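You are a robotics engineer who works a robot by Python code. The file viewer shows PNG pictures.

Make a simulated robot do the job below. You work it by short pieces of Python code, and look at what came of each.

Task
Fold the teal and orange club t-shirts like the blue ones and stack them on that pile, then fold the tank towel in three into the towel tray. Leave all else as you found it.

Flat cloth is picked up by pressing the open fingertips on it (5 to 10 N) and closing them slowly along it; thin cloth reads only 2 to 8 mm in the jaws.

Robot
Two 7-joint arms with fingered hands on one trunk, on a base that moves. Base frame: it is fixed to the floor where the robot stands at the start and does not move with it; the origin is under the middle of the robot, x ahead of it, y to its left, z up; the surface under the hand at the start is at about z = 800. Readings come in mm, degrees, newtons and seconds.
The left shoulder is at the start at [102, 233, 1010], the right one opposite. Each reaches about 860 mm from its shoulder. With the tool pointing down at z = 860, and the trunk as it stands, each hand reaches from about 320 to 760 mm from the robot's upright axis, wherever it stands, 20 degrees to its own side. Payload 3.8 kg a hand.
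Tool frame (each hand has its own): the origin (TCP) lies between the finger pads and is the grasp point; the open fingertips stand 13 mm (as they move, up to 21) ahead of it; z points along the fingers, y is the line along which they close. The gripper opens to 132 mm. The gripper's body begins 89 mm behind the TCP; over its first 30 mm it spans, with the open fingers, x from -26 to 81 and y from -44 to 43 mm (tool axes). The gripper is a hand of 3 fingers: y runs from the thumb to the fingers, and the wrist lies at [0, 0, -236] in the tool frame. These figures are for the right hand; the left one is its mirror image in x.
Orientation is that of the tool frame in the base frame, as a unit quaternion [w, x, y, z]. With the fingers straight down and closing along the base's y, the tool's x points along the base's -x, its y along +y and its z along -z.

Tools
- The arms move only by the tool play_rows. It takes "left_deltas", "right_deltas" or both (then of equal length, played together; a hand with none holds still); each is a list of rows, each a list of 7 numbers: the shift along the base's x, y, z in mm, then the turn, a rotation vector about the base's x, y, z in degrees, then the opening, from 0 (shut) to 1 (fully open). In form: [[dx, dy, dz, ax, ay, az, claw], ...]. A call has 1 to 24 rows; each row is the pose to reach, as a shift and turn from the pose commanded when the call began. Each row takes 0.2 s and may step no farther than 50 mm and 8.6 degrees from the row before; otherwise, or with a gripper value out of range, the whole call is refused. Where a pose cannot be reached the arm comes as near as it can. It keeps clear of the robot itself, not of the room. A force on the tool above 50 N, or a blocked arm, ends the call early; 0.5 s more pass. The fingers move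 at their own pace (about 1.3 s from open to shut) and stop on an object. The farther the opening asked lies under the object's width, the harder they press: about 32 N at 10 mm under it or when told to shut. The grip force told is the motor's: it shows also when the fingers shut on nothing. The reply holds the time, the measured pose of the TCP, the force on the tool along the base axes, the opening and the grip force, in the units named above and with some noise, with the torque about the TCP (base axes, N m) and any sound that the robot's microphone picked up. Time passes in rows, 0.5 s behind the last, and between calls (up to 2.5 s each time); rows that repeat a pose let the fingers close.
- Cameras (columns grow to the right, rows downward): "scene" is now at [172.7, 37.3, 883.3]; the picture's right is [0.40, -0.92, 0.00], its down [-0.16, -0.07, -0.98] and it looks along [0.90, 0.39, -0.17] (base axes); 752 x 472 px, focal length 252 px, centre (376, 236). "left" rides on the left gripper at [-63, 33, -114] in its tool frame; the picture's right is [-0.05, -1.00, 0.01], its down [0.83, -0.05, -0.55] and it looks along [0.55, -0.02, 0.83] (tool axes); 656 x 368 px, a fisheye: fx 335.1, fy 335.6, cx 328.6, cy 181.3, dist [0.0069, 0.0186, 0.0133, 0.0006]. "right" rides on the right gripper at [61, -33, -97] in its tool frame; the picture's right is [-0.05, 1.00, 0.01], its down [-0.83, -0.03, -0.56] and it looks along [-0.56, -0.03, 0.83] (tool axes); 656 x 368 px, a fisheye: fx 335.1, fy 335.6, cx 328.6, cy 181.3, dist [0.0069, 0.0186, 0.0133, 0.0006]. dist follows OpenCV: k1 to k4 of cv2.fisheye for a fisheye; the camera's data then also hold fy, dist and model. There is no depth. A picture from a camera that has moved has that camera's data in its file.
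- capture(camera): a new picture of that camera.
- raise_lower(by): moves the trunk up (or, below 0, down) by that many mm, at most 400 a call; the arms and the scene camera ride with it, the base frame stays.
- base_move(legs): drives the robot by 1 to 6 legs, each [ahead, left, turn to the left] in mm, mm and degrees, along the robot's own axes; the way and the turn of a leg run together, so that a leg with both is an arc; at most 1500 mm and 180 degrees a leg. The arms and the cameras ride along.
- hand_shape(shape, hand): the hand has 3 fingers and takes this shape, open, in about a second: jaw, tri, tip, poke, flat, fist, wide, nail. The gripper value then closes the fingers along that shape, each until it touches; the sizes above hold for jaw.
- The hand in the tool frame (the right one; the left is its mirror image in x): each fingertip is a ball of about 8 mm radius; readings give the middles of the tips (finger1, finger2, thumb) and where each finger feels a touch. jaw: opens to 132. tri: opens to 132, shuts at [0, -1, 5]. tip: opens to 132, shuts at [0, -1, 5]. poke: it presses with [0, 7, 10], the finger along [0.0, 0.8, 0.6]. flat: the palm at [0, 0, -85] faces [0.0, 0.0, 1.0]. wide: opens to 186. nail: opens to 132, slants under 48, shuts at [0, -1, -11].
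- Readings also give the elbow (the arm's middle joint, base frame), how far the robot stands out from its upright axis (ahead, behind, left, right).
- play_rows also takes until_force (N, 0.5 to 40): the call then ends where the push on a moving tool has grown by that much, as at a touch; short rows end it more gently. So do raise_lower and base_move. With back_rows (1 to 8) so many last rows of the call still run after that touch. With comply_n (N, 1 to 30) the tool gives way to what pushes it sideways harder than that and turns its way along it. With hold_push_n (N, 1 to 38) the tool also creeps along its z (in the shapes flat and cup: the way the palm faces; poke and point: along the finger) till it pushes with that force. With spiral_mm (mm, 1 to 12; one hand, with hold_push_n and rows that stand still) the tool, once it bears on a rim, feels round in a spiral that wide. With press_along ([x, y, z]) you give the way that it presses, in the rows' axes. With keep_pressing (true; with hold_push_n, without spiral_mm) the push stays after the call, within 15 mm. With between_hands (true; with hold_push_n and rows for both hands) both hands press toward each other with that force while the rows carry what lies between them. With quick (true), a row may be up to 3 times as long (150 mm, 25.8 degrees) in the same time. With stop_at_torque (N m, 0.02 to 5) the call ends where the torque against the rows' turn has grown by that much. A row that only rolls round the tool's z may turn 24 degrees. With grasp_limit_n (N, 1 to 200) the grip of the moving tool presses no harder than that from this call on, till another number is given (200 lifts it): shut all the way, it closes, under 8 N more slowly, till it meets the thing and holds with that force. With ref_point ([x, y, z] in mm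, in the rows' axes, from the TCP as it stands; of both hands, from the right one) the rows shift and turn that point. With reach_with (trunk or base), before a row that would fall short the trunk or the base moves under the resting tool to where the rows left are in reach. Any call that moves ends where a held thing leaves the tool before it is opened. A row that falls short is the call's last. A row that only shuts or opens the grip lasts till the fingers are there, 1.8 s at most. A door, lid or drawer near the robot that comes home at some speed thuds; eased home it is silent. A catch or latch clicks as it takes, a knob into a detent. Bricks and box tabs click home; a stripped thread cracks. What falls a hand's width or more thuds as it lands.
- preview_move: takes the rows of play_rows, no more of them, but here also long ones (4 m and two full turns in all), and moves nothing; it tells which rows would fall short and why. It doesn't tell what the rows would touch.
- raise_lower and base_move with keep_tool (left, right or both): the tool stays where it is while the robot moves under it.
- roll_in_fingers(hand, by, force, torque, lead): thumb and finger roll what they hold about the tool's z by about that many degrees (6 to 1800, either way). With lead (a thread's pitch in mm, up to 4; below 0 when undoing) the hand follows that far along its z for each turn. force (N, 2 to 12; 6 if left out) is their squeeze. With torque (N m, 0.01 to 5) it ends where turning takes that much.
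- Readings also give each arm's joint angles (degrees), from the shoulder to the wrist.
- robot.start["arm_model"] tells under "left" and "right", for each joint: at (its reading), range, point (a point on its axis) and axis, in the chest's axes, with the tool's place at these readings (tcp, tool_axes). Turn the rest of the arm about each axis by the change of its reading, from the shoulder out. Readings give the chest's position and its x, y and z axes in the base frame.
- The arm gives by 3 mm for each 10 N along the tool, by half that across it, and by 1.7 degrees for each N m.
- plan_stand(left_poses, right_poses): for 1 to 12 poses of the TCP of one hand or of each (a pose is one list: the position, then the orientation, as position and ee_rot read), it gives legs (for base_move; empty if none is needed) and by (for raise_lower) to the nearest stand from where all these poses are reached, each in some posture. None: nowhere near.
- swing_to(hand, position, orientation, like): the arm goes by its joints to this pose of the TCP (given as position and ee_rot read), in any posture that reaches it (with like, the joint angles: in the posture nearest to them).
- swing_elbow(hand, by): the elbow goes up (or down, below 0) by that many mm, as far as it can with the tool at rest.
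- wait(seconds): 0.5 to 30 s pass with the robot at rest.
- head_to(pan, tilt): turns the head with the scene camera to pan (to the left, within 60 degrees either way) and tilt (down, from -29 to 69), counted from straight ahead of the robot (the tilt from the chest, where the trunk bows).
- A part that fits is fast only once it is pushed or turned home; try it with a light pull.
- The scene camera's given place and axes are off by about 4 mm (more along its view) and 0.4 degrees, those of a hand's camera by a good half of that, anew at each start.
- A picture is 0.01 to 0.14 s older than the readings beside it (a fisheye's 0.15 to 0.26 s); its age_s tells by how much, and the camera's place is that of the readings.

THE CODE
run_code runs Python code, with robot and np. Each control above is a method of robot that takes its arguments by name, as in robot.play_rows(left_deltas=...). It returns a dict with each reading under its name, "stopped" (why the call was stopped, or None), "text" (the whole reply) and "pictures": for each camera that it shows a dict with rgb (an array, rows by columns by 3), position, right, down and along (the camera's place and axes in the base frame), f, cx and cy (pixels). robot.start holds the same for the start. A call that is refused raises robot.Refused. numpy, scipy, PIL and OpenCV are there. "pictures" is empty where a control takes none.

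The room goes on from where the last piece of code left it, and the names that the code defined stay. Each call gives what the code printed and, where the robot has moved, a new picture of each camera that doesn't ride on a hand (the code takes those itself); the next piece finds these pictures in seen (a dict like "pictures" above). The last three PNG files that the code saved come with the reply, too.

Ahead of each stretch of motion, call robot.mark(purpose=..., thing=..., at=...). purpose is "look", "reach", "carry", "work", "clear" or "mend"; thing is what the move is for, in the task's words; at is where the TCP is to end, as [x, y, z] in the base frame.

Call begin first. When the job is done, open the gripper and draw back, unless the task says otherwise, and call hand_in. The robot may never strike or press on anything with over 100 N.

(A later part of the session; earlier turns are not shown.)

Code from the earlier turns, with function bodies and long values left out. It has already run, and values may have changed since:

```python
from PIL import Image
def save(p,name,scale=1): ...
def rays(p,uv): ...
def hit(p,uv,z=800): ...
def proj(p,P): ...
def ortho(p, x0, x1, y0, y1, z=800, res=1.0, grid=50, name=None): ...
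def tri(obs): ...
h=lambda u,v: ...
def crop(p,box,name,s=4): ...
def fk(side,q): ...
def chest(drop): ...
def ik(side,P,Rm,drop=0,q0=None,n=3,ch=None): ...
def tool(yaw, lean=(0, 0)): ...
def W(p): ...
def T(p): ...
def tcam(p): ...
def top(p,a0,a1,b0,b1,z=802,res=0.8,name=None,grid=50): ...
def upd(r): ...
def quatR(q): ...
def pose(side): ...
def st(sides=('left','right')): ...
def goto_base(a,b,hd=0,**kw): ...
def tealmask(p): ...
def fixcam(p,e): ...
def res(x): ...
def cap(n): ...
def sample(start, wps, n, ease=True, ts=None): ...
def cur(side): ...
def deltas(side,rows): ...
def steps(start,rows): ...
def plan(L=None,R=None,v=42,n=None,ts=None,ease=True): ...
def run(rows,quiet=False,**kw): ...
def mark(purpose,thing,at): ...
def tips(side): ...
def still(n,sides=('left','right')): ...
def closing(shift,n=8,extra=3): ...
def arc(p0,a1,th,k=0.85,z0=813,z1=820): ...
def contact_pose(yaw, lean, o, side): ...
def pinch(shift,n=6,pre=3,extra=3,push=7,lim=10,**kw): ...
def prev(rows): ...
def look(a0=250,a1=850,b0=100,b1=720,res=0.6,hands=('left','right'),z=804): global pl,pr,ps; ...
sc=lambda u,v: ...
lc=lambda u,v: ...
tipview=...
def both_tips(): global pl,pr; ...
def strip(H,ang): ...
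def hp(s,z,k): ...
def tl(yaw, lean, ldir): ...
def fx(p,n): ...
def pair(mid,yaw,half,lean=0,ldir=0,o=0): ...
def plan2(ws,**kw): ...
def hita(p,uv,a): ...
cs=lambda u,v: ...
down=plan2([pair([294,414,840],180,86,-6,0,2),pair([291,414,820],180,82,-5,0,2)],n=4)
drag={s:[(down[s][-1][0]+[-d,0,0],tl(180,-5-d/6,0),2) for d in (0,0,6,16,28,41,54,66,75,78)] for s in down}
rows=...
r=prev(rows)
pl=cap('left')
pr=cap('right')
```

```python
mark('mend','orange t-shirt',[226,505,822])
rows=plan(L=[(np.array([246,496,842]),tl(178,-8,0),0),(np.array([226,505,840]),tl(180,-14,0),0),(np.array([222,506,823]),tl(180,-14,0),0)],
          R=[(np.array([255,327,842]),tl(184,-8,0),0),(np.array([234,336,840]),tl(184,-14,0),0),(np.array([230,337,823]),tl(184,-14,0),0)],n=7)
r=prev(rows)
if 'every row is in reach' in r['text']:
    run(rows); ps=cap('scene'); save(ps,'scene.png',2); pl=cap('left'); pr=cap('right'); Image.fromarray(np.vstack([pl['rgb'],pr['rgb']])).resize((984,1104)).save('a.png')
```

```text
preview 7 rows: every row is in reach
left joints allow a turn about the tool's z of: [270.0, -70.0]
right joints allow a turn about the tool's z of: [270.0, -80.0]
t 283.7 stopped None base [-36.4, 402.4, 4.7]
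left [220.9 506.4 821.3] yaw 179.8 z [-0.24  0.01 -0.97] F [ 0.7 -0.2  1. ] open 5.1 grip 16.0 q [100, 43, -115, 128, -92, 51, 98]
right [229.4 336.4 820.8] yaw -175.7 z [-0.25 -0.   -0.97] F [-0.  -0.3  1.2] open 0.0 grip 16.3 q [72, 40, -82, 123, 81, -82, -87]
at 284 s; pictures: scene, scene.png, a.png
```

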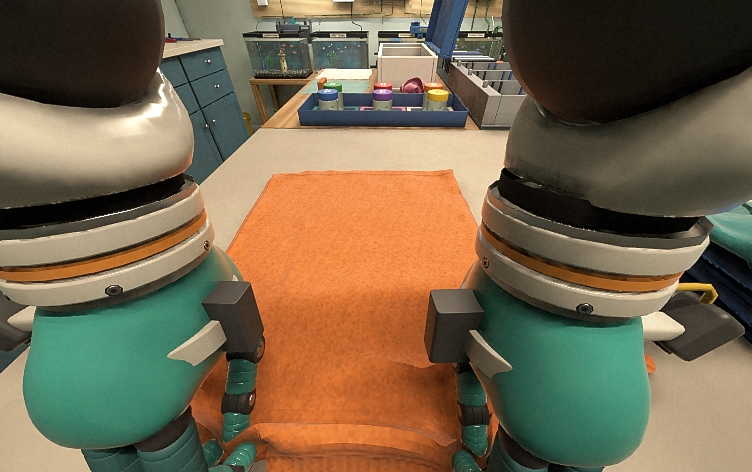

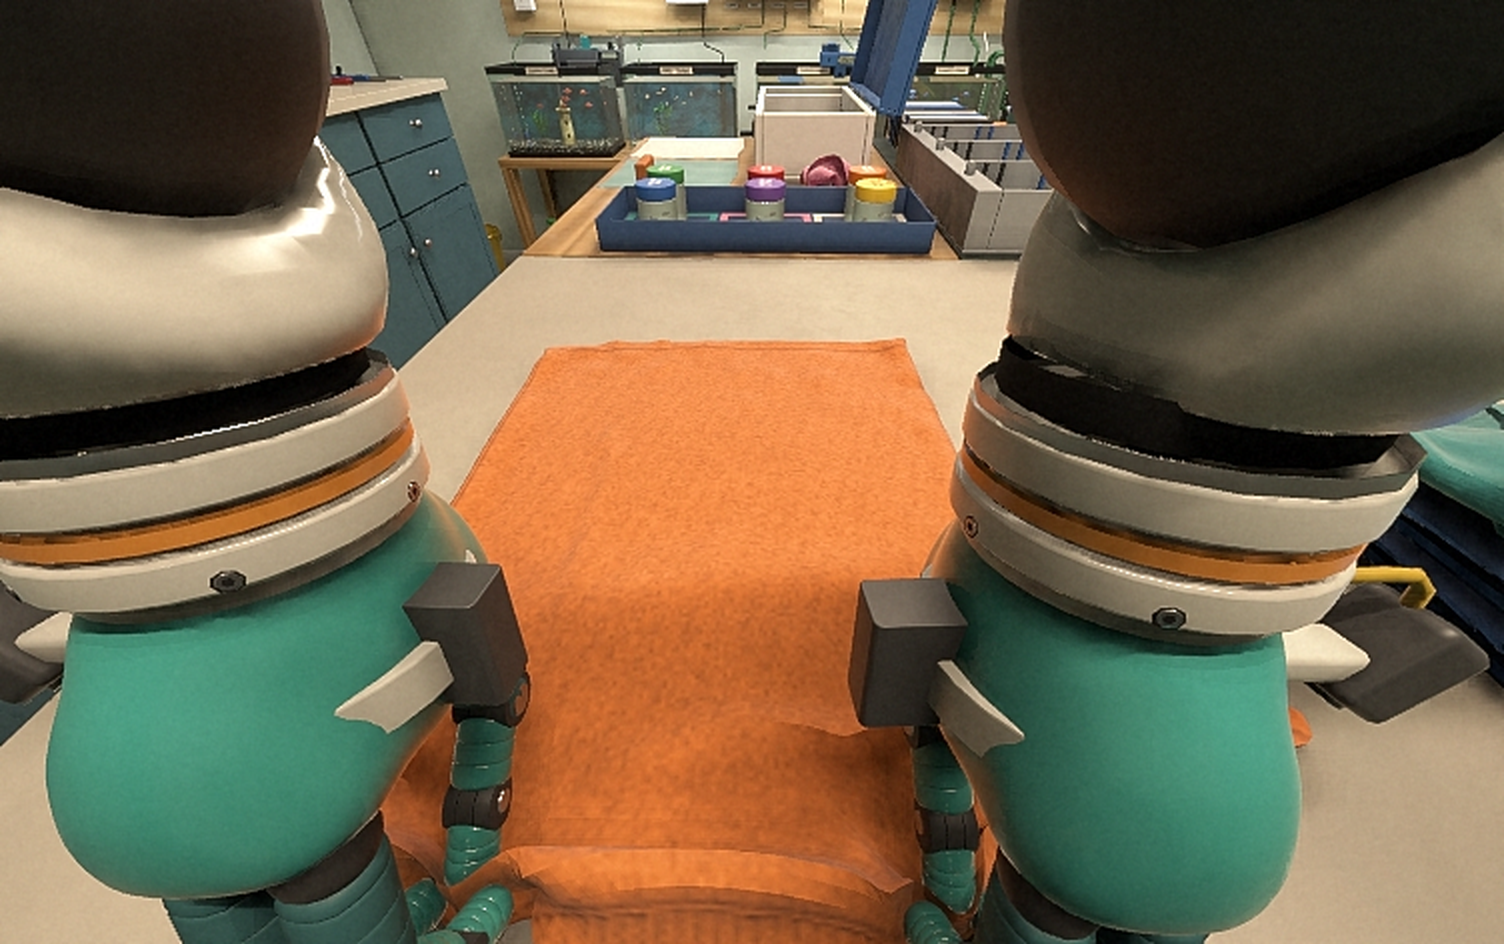

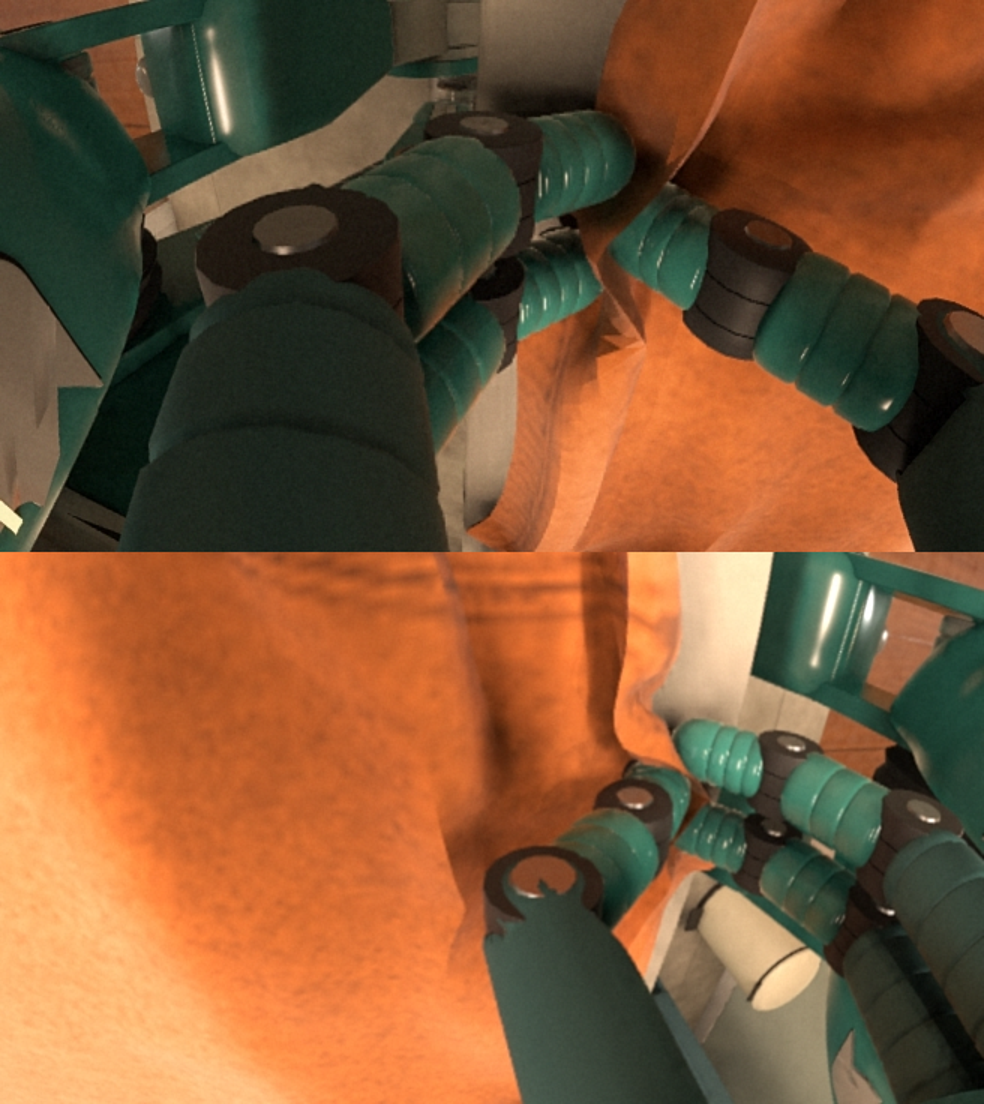

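```python
mark('clear','orange t-shirt',[300,640,900])
pL,RL,_=cur('left'); pR,RR,_=cur('right')
rows=plan(L=[(pL+[-14,0,-1],RL,32),(pL+[-12,0,22],RL,36),(np.array([255,560,885]),tl(150,-6,0),40),(np.array([375,650,905]),tl(85,0,0),42)],
          R=[(pR+[-14,0,-1],RR,32),(pR+[-12,0,22],RR,36),(np.array([255,290,885]),tl(160,-6,0),40),(np.array([375,215,905]),tl(103,0,0),42)],ts=[0.2,0.3,0.55,1],n=20,ease=False)
print(steps(cur('left'),rows['left']))
r=prev(rows)
if 'every row is in reach' in r['text']:
    run(rows); mark('reach','orange t-shirt',[310,670,905]); goto_base(-68,420); st()
    ps=cap('scene'); save(ps,'scene.png',2); top(ps,130,750,120,740,z=806,res=0.7,name='a.png')
```

```text
(np.float64(19.841269604884666), np.float64(7.24956607791136))
preview 20 rows: every row is in reach
left joints allow a turn about the tool's z of: [140.0, -210.0]
right joints allow a turn about the tool's z of: [200.0, -140.0]
t 288.3 stopped None base [-36.4, 402.4, 4.7]
left [376.3 650.2 905. ] yaw 85.0 z [-0.01  0.   -1.  ] F [0.  0.2 0.1] open 41.4 grip 0.1 q [109, 72, -116, 120, -84, 57, -33]
right [375.3 214.3 905.1] yaw 102.5 z [-0. -0. -1.] F [-0.3  0.  -0.1] open 40.2 grip 0.0 q [74, 63, -69, 120, 84, -86, -30]
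t 289.9 stopped None base [-101.0, 407.0, 4.7]
left [313.9 665.1 904.5] yaw 85.1 z [-0.01  0.01 -1.  ] F [ 0.1 -0.1  0.5] open 41.4 grip 0.1 q [109, 72, -116, 120, -84, 57, -33]
right [313.3 229.4 904.5] yaw 102.7 z [-0. -0. -1.] F [-0.  -0.2 -0.2] open 40.2 grip 0.1 q [74, 63, -69, 120, 84, -86, -30]
at 290 s; pictures: scene, scene.png, a.png
```

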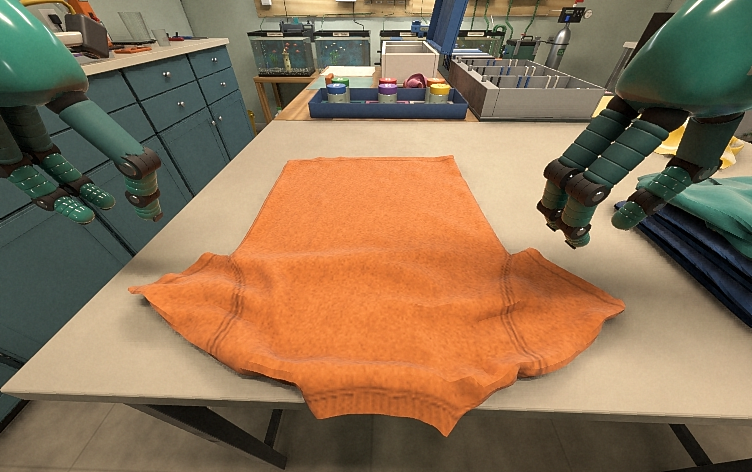

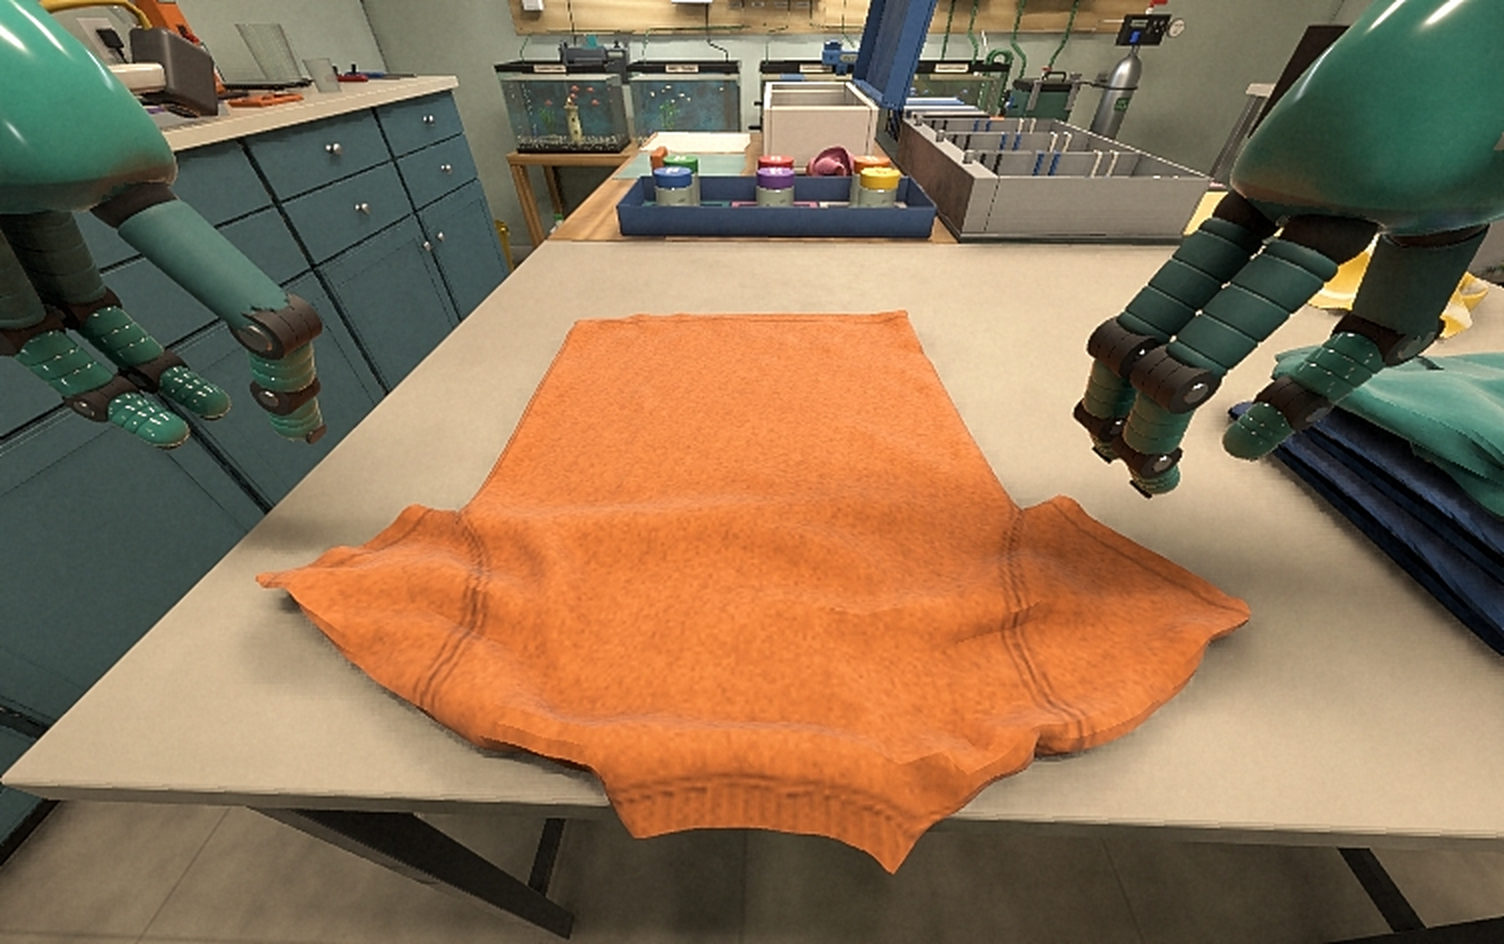

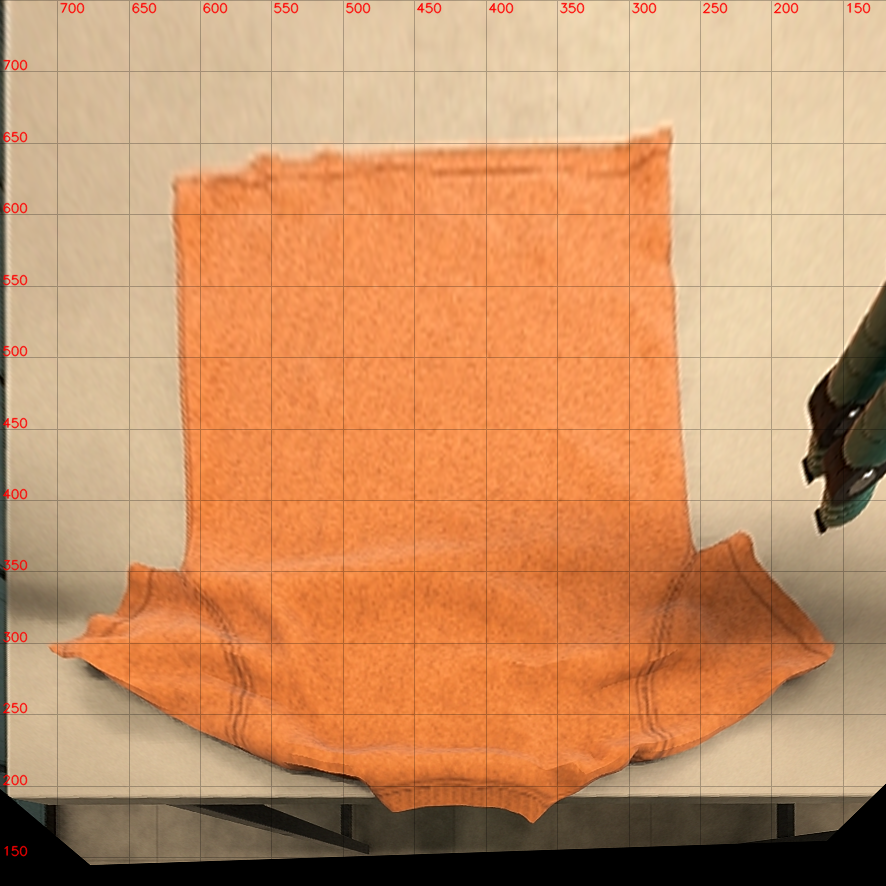

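```python
mark('reach','orange t-shirt',[320,212,820])
rows=plan(L=[(np.array([308,652,850]),tl(68,0,0),42)],R=[(np.array([320,212,850]),tl(115,0,0),42)],n=4)
run(rows)
pl=cap('left'); pr=cap('right'); ps=cap('scene')
Image.fromarray(np.hstack([tipview('left',pl,None,z=812)[:700,:700],tipview('right',pr,None,z=812)[:700,:700]])).save('a.png'); save(pl,'left.png',2); save(pr,'right.png',2)
```

```text
left joints allow a turn about the tool's z of: [130.0, -210.0]
right joints allow a turn about the tool's z of: [220.0, -120.0]
t 291.1 stopped None base [-101.2, 407.0, 4.7]
left [306.7 651.1 850. ] yaw 67.9 z [ 0. -0. -1.] F [-0.3  0.1  0.5] open 41.4 grip 0.0 q [102, 67, -117, 119, -92, 52, -43]
right [319.5 212.2 849.8] yaw 115.0 z [ 0.01  0.   -1.  ] F [-0.1 -0.2  0.1] open 40.2 grip 0.0 q [69, 63, -72, 116, 77, -80, -46]
at 291 s; pictures: scene, a.png, left.png, right.png
```

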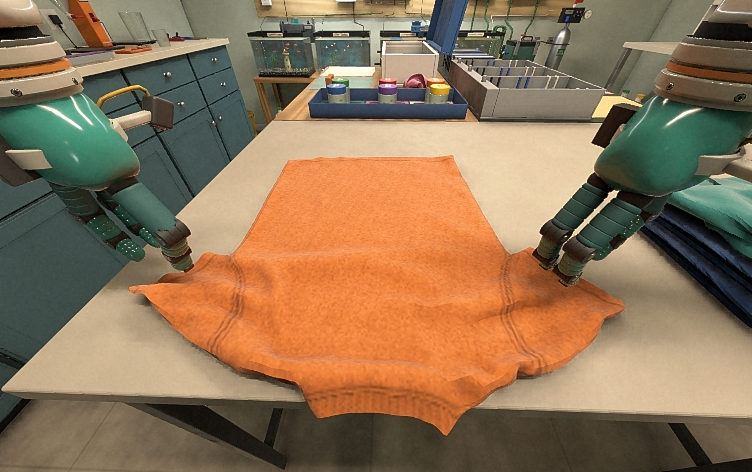

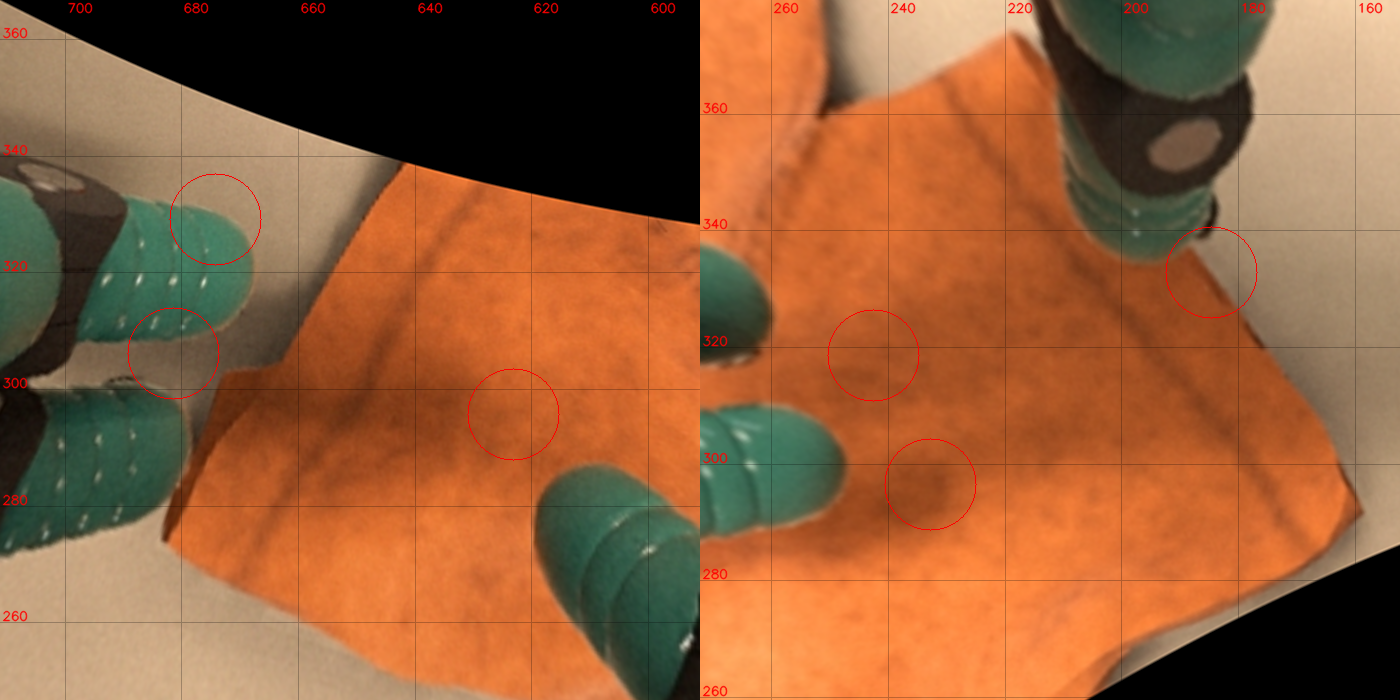

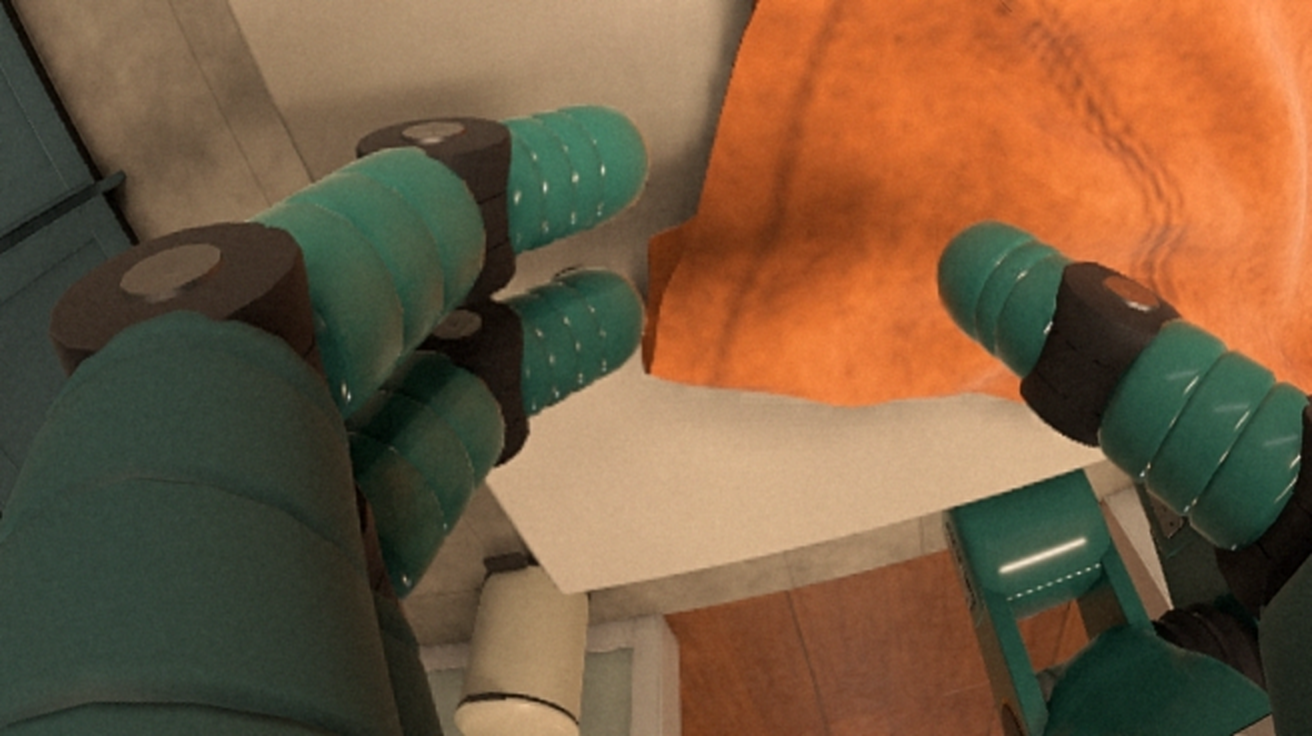

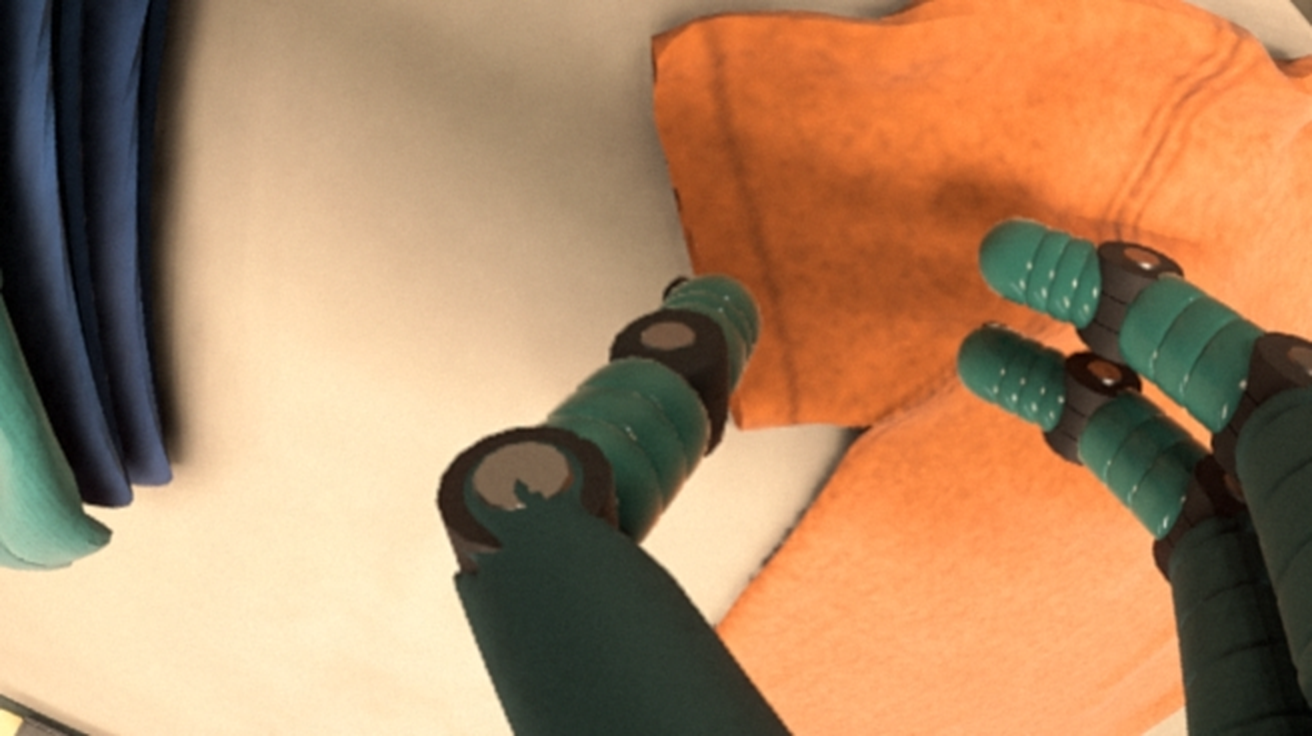

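```python
mark('reach','orange t-shirt',[318,211,817])
run(plan(L=[(np.array([307,648,819]),tl(63,0,0),42)],R=[(np.array([321,206,819]),tl(122,0,0),42)],n=3),quiet=True)
pinch({'left':[-3,-6,0],'right':[-4,6,0]},n=7,pre=2,extra=2,push=5,lim=16)
pl=cap('left'); pr=cap('right'); Image.fromarray(np.vstack([pl['rgb'],pr['rgb']])).resize((984,1104)).save('a.png'); ps=cap('scene'); save(ps,'scene.png',2)
```

```text
left joints allow a turn about the tool's z of: [120.0, -220.0]
right joints allow a turn about the tool's z of: [240.0, -120.0]
left joints allow a turn about the tool's z of: [130.0, -220.0]
right joints allow a turn about the tool's z of: [240.0, -120.0]
t 296.3 stopped None base [-101.2, 407.1, 4.7]
left [304.5 643.3 812.6] yaw 63.0 z [ 0.  0. -1.] F [0.1 0.4 3.6] open 7.7 grip 15.9 q [98, 62, -119, 116, -97, 48, -44]
right [316.6 212.6 813.1] yaw 122.0 z [-0.  0. -1.] F [ 0.5 -0.5  4.6] open 8.2 grip 15.5 q [66, 61, -74, 114, 73, -77, -54]
left [[-11.9, 8.7, 3.5], [11.1, 8.5, 5.0], [-0.3, -5.1, 0.8]]
right [[12.2, 7.0, 2.9], [-11.8, 7.3, 3.6], [-0.9, -7.7, 1.1]]
at 296 s; pictures: scene, a.png, scene.png
```

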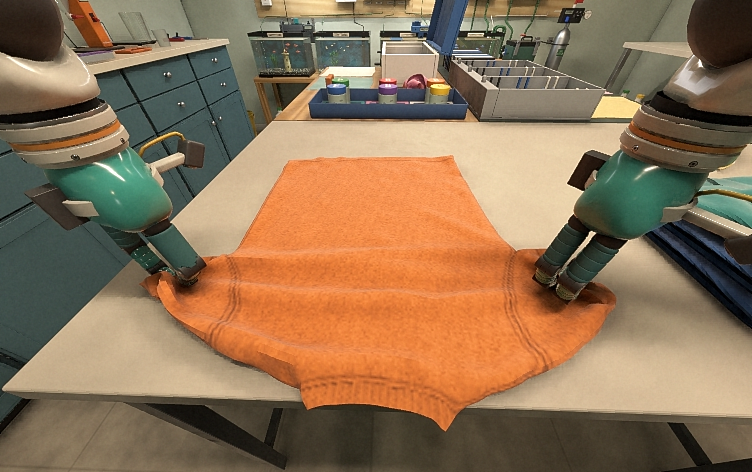

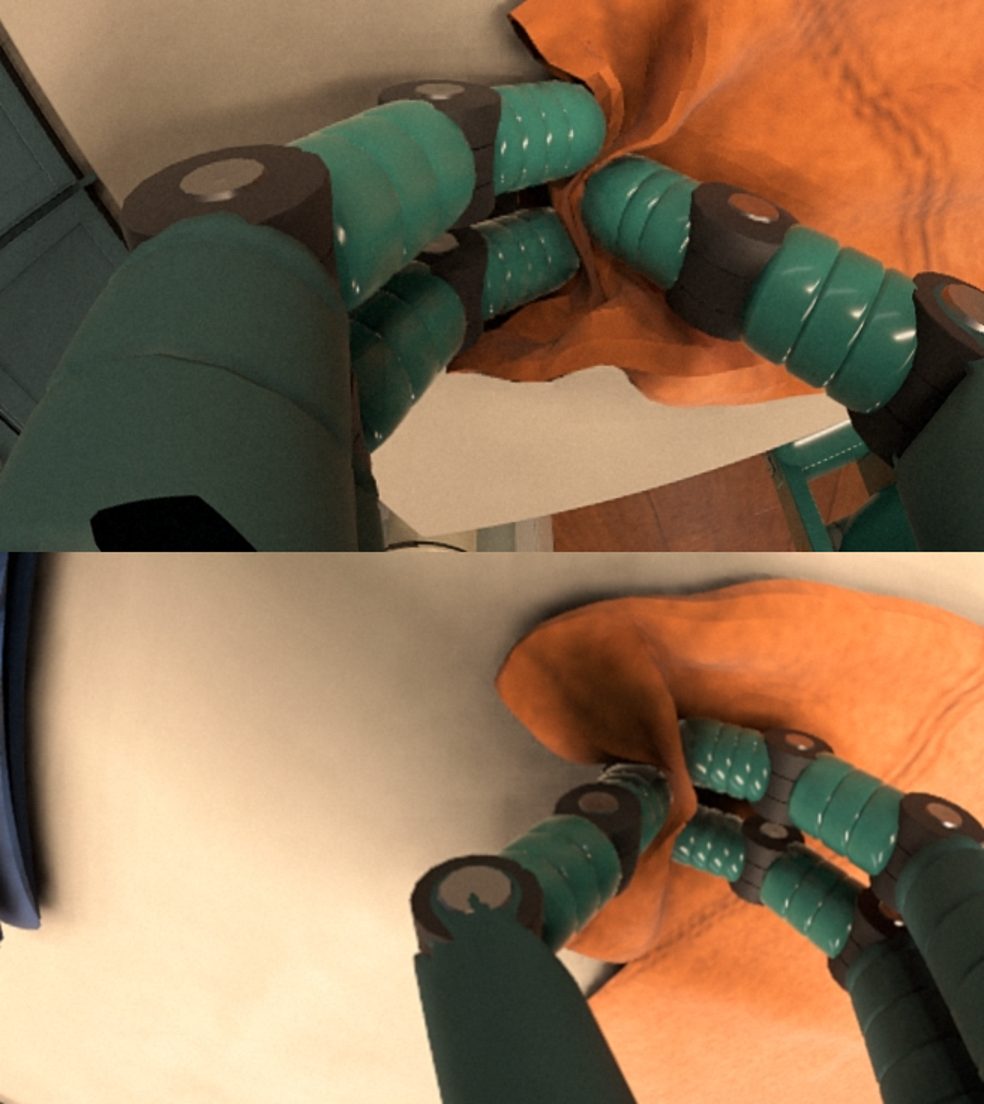

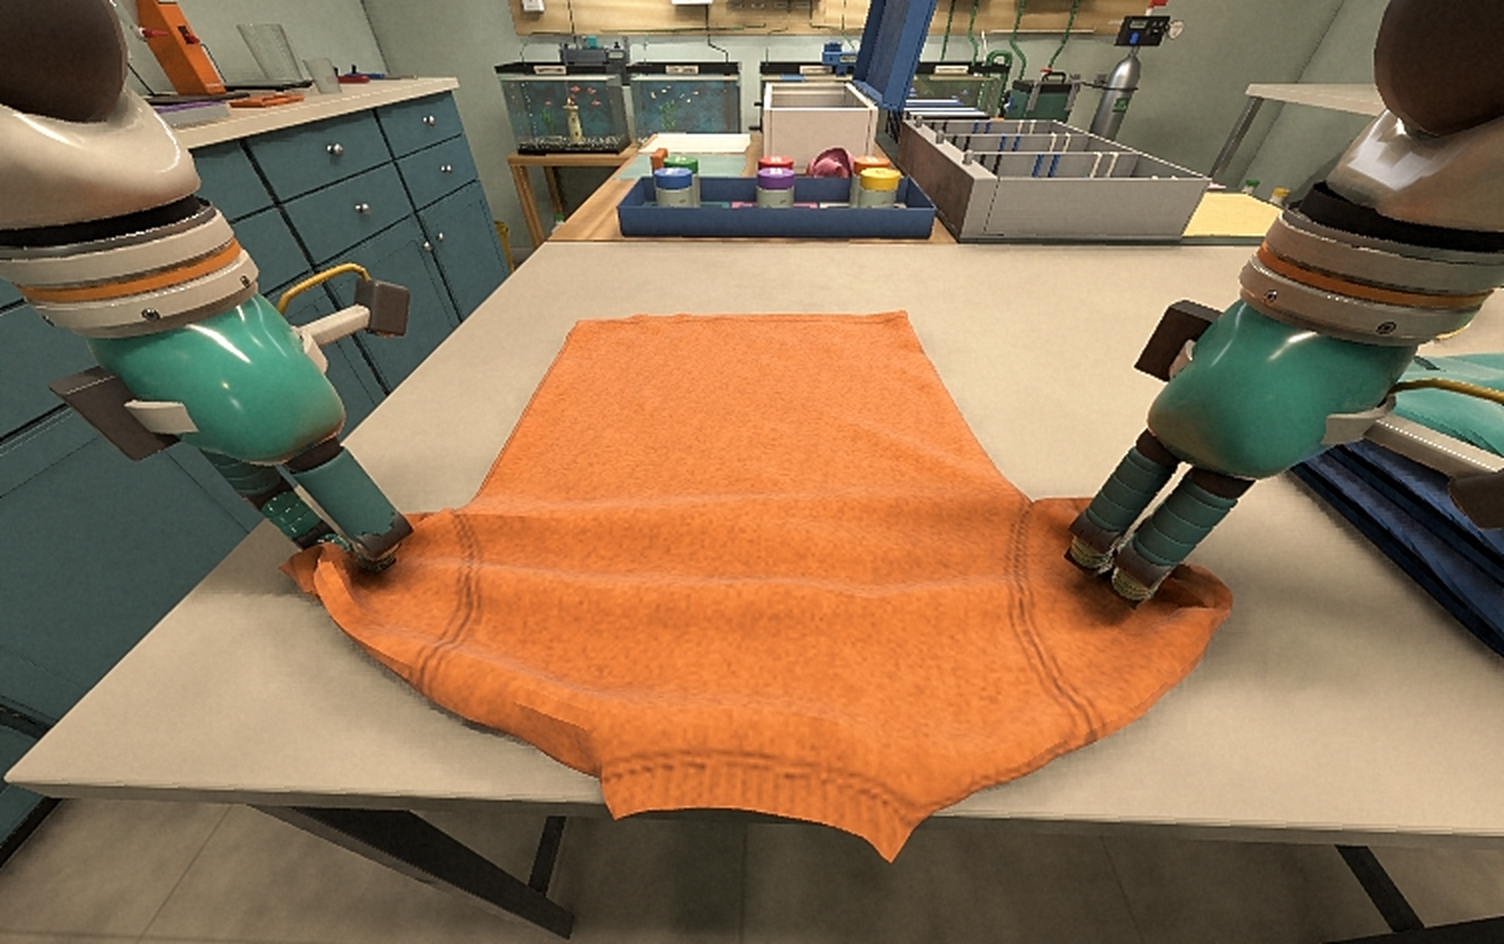

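```python
mark('work','orange t-shirt',[307,436,836])
pL=pose('left')[0]
Rw=[(np.array([316,224,850]),tl(118,0,-90),0),(np.array([314,270,895]),tl(106,6,-90),0),(np.array([312,335,912]),tl(92,14,-90),0),(np.array([309,395,886]),tl(78,21,-90),0),(np.array([307,436,838]),tl(68,25,-90),0)]
Lw=[(np.array([304.5,643,819]),tl(63,3,-90),0),(np.array([304.5,643,821]),tl(63,8,-90),0),(np.array([304.5,643,822]),tl(63,13,-90),0),(np.array([304.5,643,822]),tl(63,16,-90),0),(np.array([304.5,643,822]),tl(63,16,-90),0)]
rows=plan(L=Lw,R=Rw,n=15,ts=[0.14,0.36,0.58,0.79,1])
print(steps(cur('right'),rows['right']))
r=prev(rows)
if 'every row is in reach' in r['text']:
    run(rows); ps=cap('scene'); save(ps,'scene.png',2); pr=cap('right'); save(pr,'right.png',2); top(ps,130,750,120,740,z=808,res=0.7,name='a.png')
```

```text
(np.float64(26.03129236245649), np.float64(5.992544682172518))
preview 15 rows: every row is in reach
left joints allow a turn about the tool's z of: [100.0, -250.0]
right joints allow a turn about the tool's z of: [150.0, -190.0]
t 299.8 stopped None base [-101.2, 407.1, 4.7]
left [304.4 642.2 820.6] yaw 62.2 z [ 0.   -0.27 -0.96] F [-0.3  0.1 -0.2] open 6.9 grip 16.0 q [92, 73, -115, 116, -84, 37, -64]
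right [306.8 435.9 836. ] yaw 65.8 z [-0.   -0.42 -0.91] F [-0.2  0.5 -0.6] open 5.4 grip 15.8 q [90, 9, -88, 78, 82, -100, 20]
at 300 s; pictures: scene, scene.png, right.png, a.png
```

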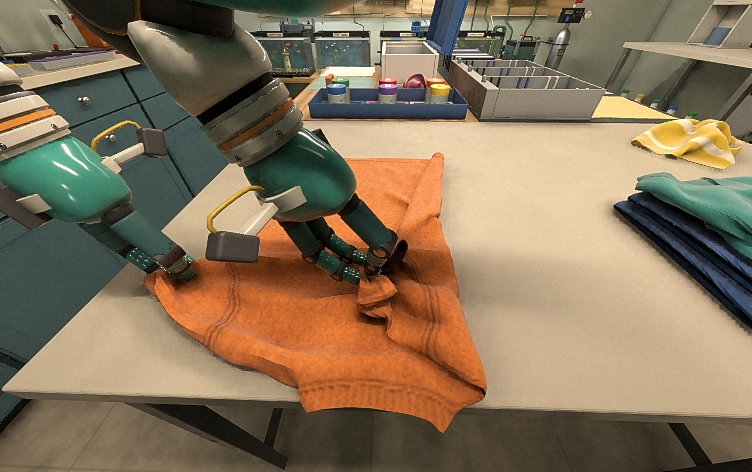

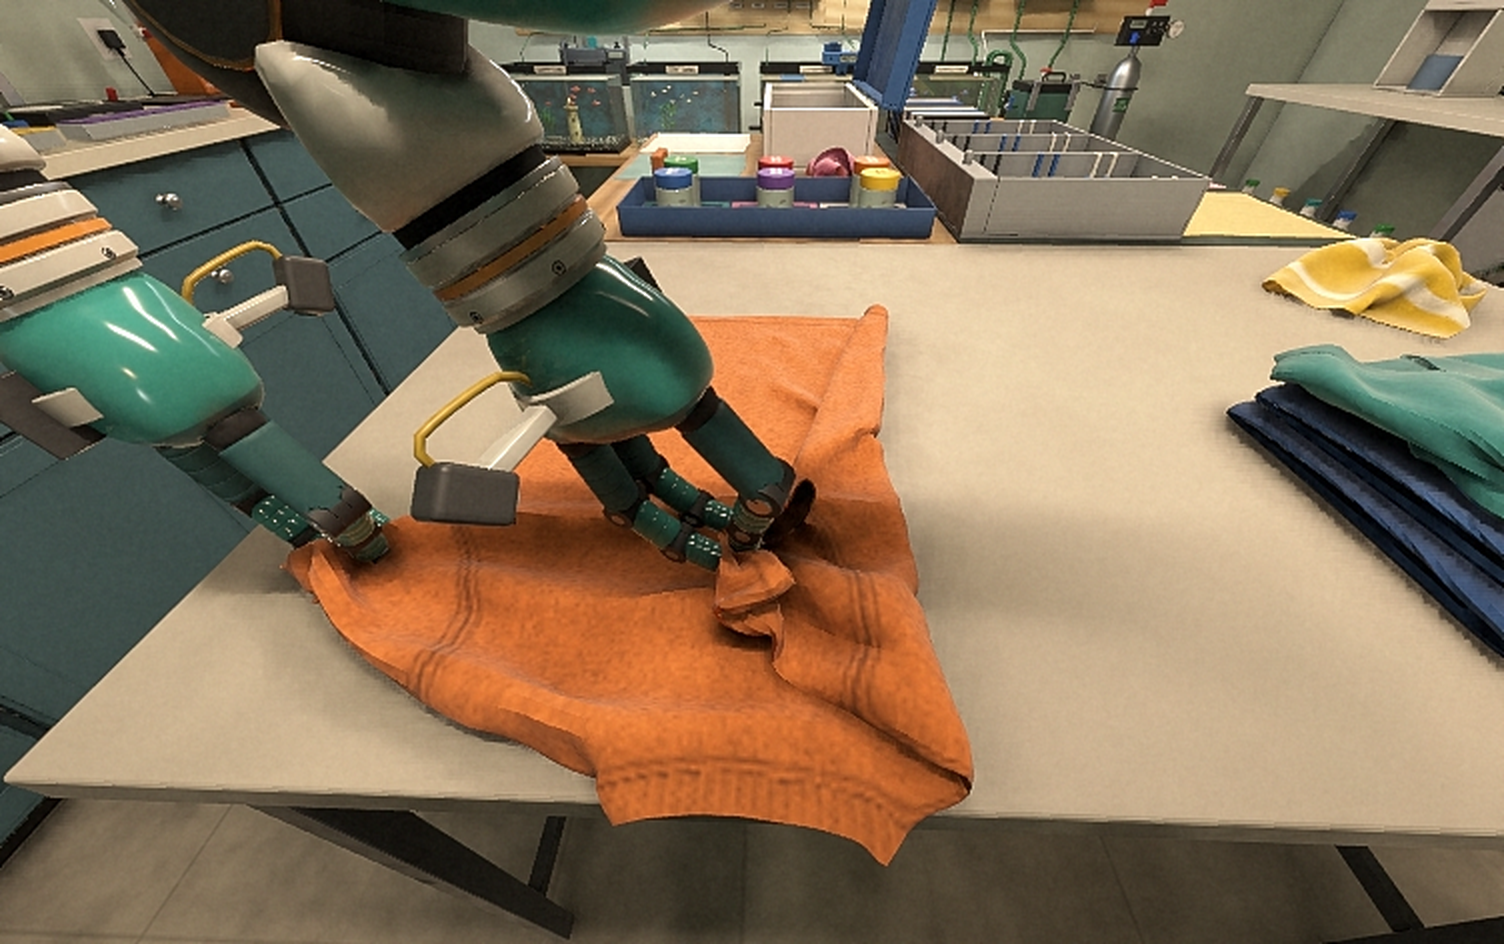

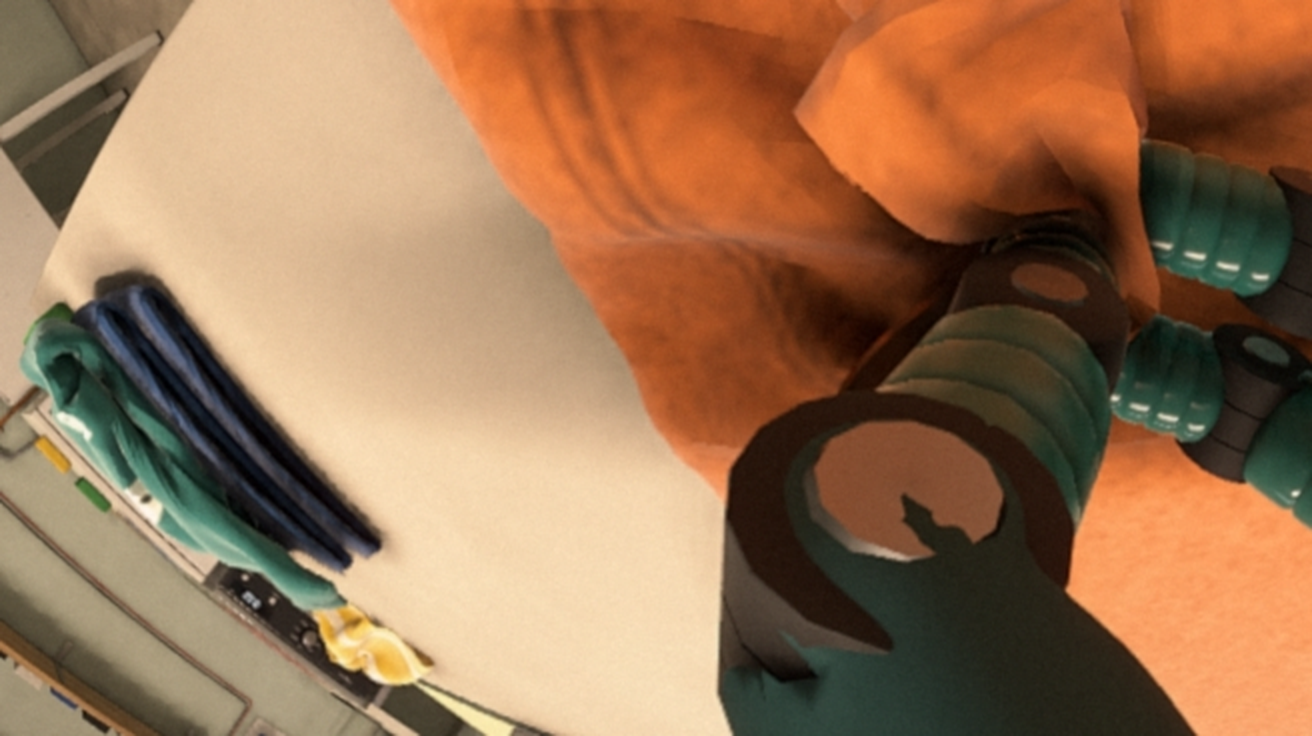

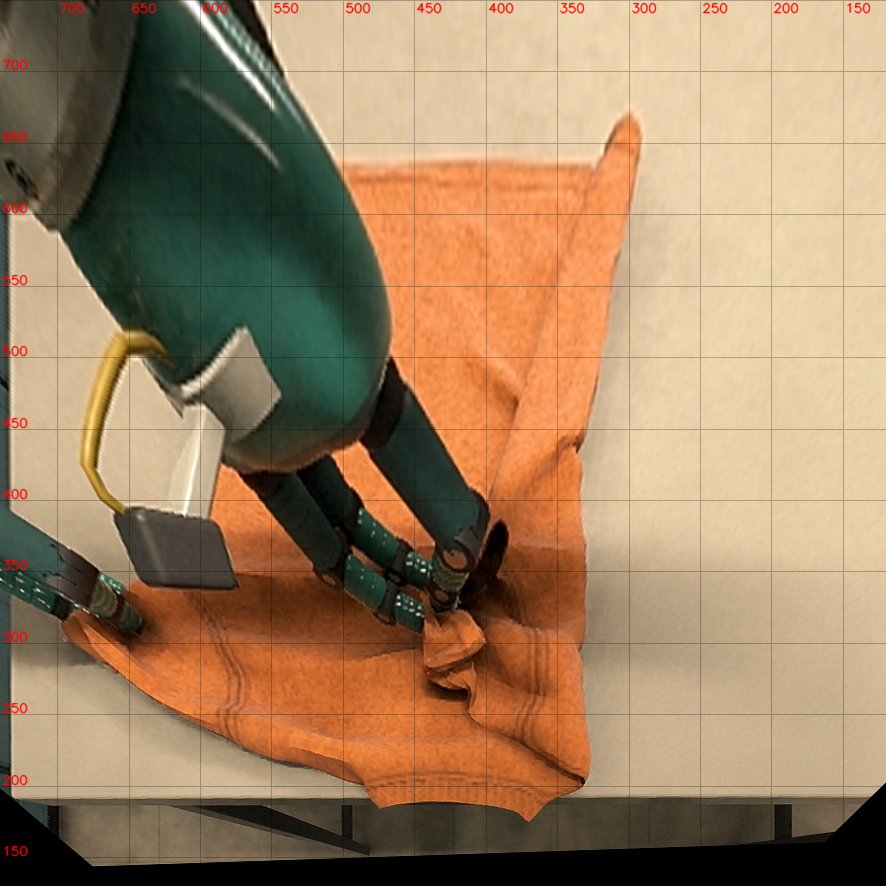

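```python
mark('clear','orange t-shirt',[295,492,880])
Rw=[(np.array([304,448,837]),tl(70,18,-90),26),(np.array([298,468,835]),tl(74,8,-90),36),(np.array([292,500,835]),tl(78,0,-90),36),(np.array([300,505,870]),tl(80,0,-90),36),(np.array([420,400,905]),tl(88,10,0),38),(np.array([575,312,880]),tl(92,25,0),40)]
rows=plan(R=Rw,n=20,ts=[0.13,0.26,0.41,0.52,0.76,1],ease=False)
print(steps(cur('right'),rows['right']))
r=prev(rows)
if 'every row is in reach' in r['text']:
    run(rows); ps=cap('scene'); save(ps,'scene.png',2); pr=cap('right'); save(pr,'right.png',2); top(ps,130,750,120,740,z=808,res=0.7,name='a.png')
```

```text
(np.float64(42.96320160654212), np.float64(4.141708770604926))
preview 20 rows: every row is in reach
right joints allow a turn about the tool's z of: [270.0, -140.0]
t 304.3 stopped None base [-101.2, 407.1, 4.7]
right [575.4 311.8 879.9] yaw 92.1 z [ 0.42  0.   -0.91] F [-1.3 -0.6  0. ] open 38.7 grip 0.1 q [85, 35, -80, 69, 67, -64, -34]
at 304 s; pictures: scene, scene.png, right.png, a.png
```

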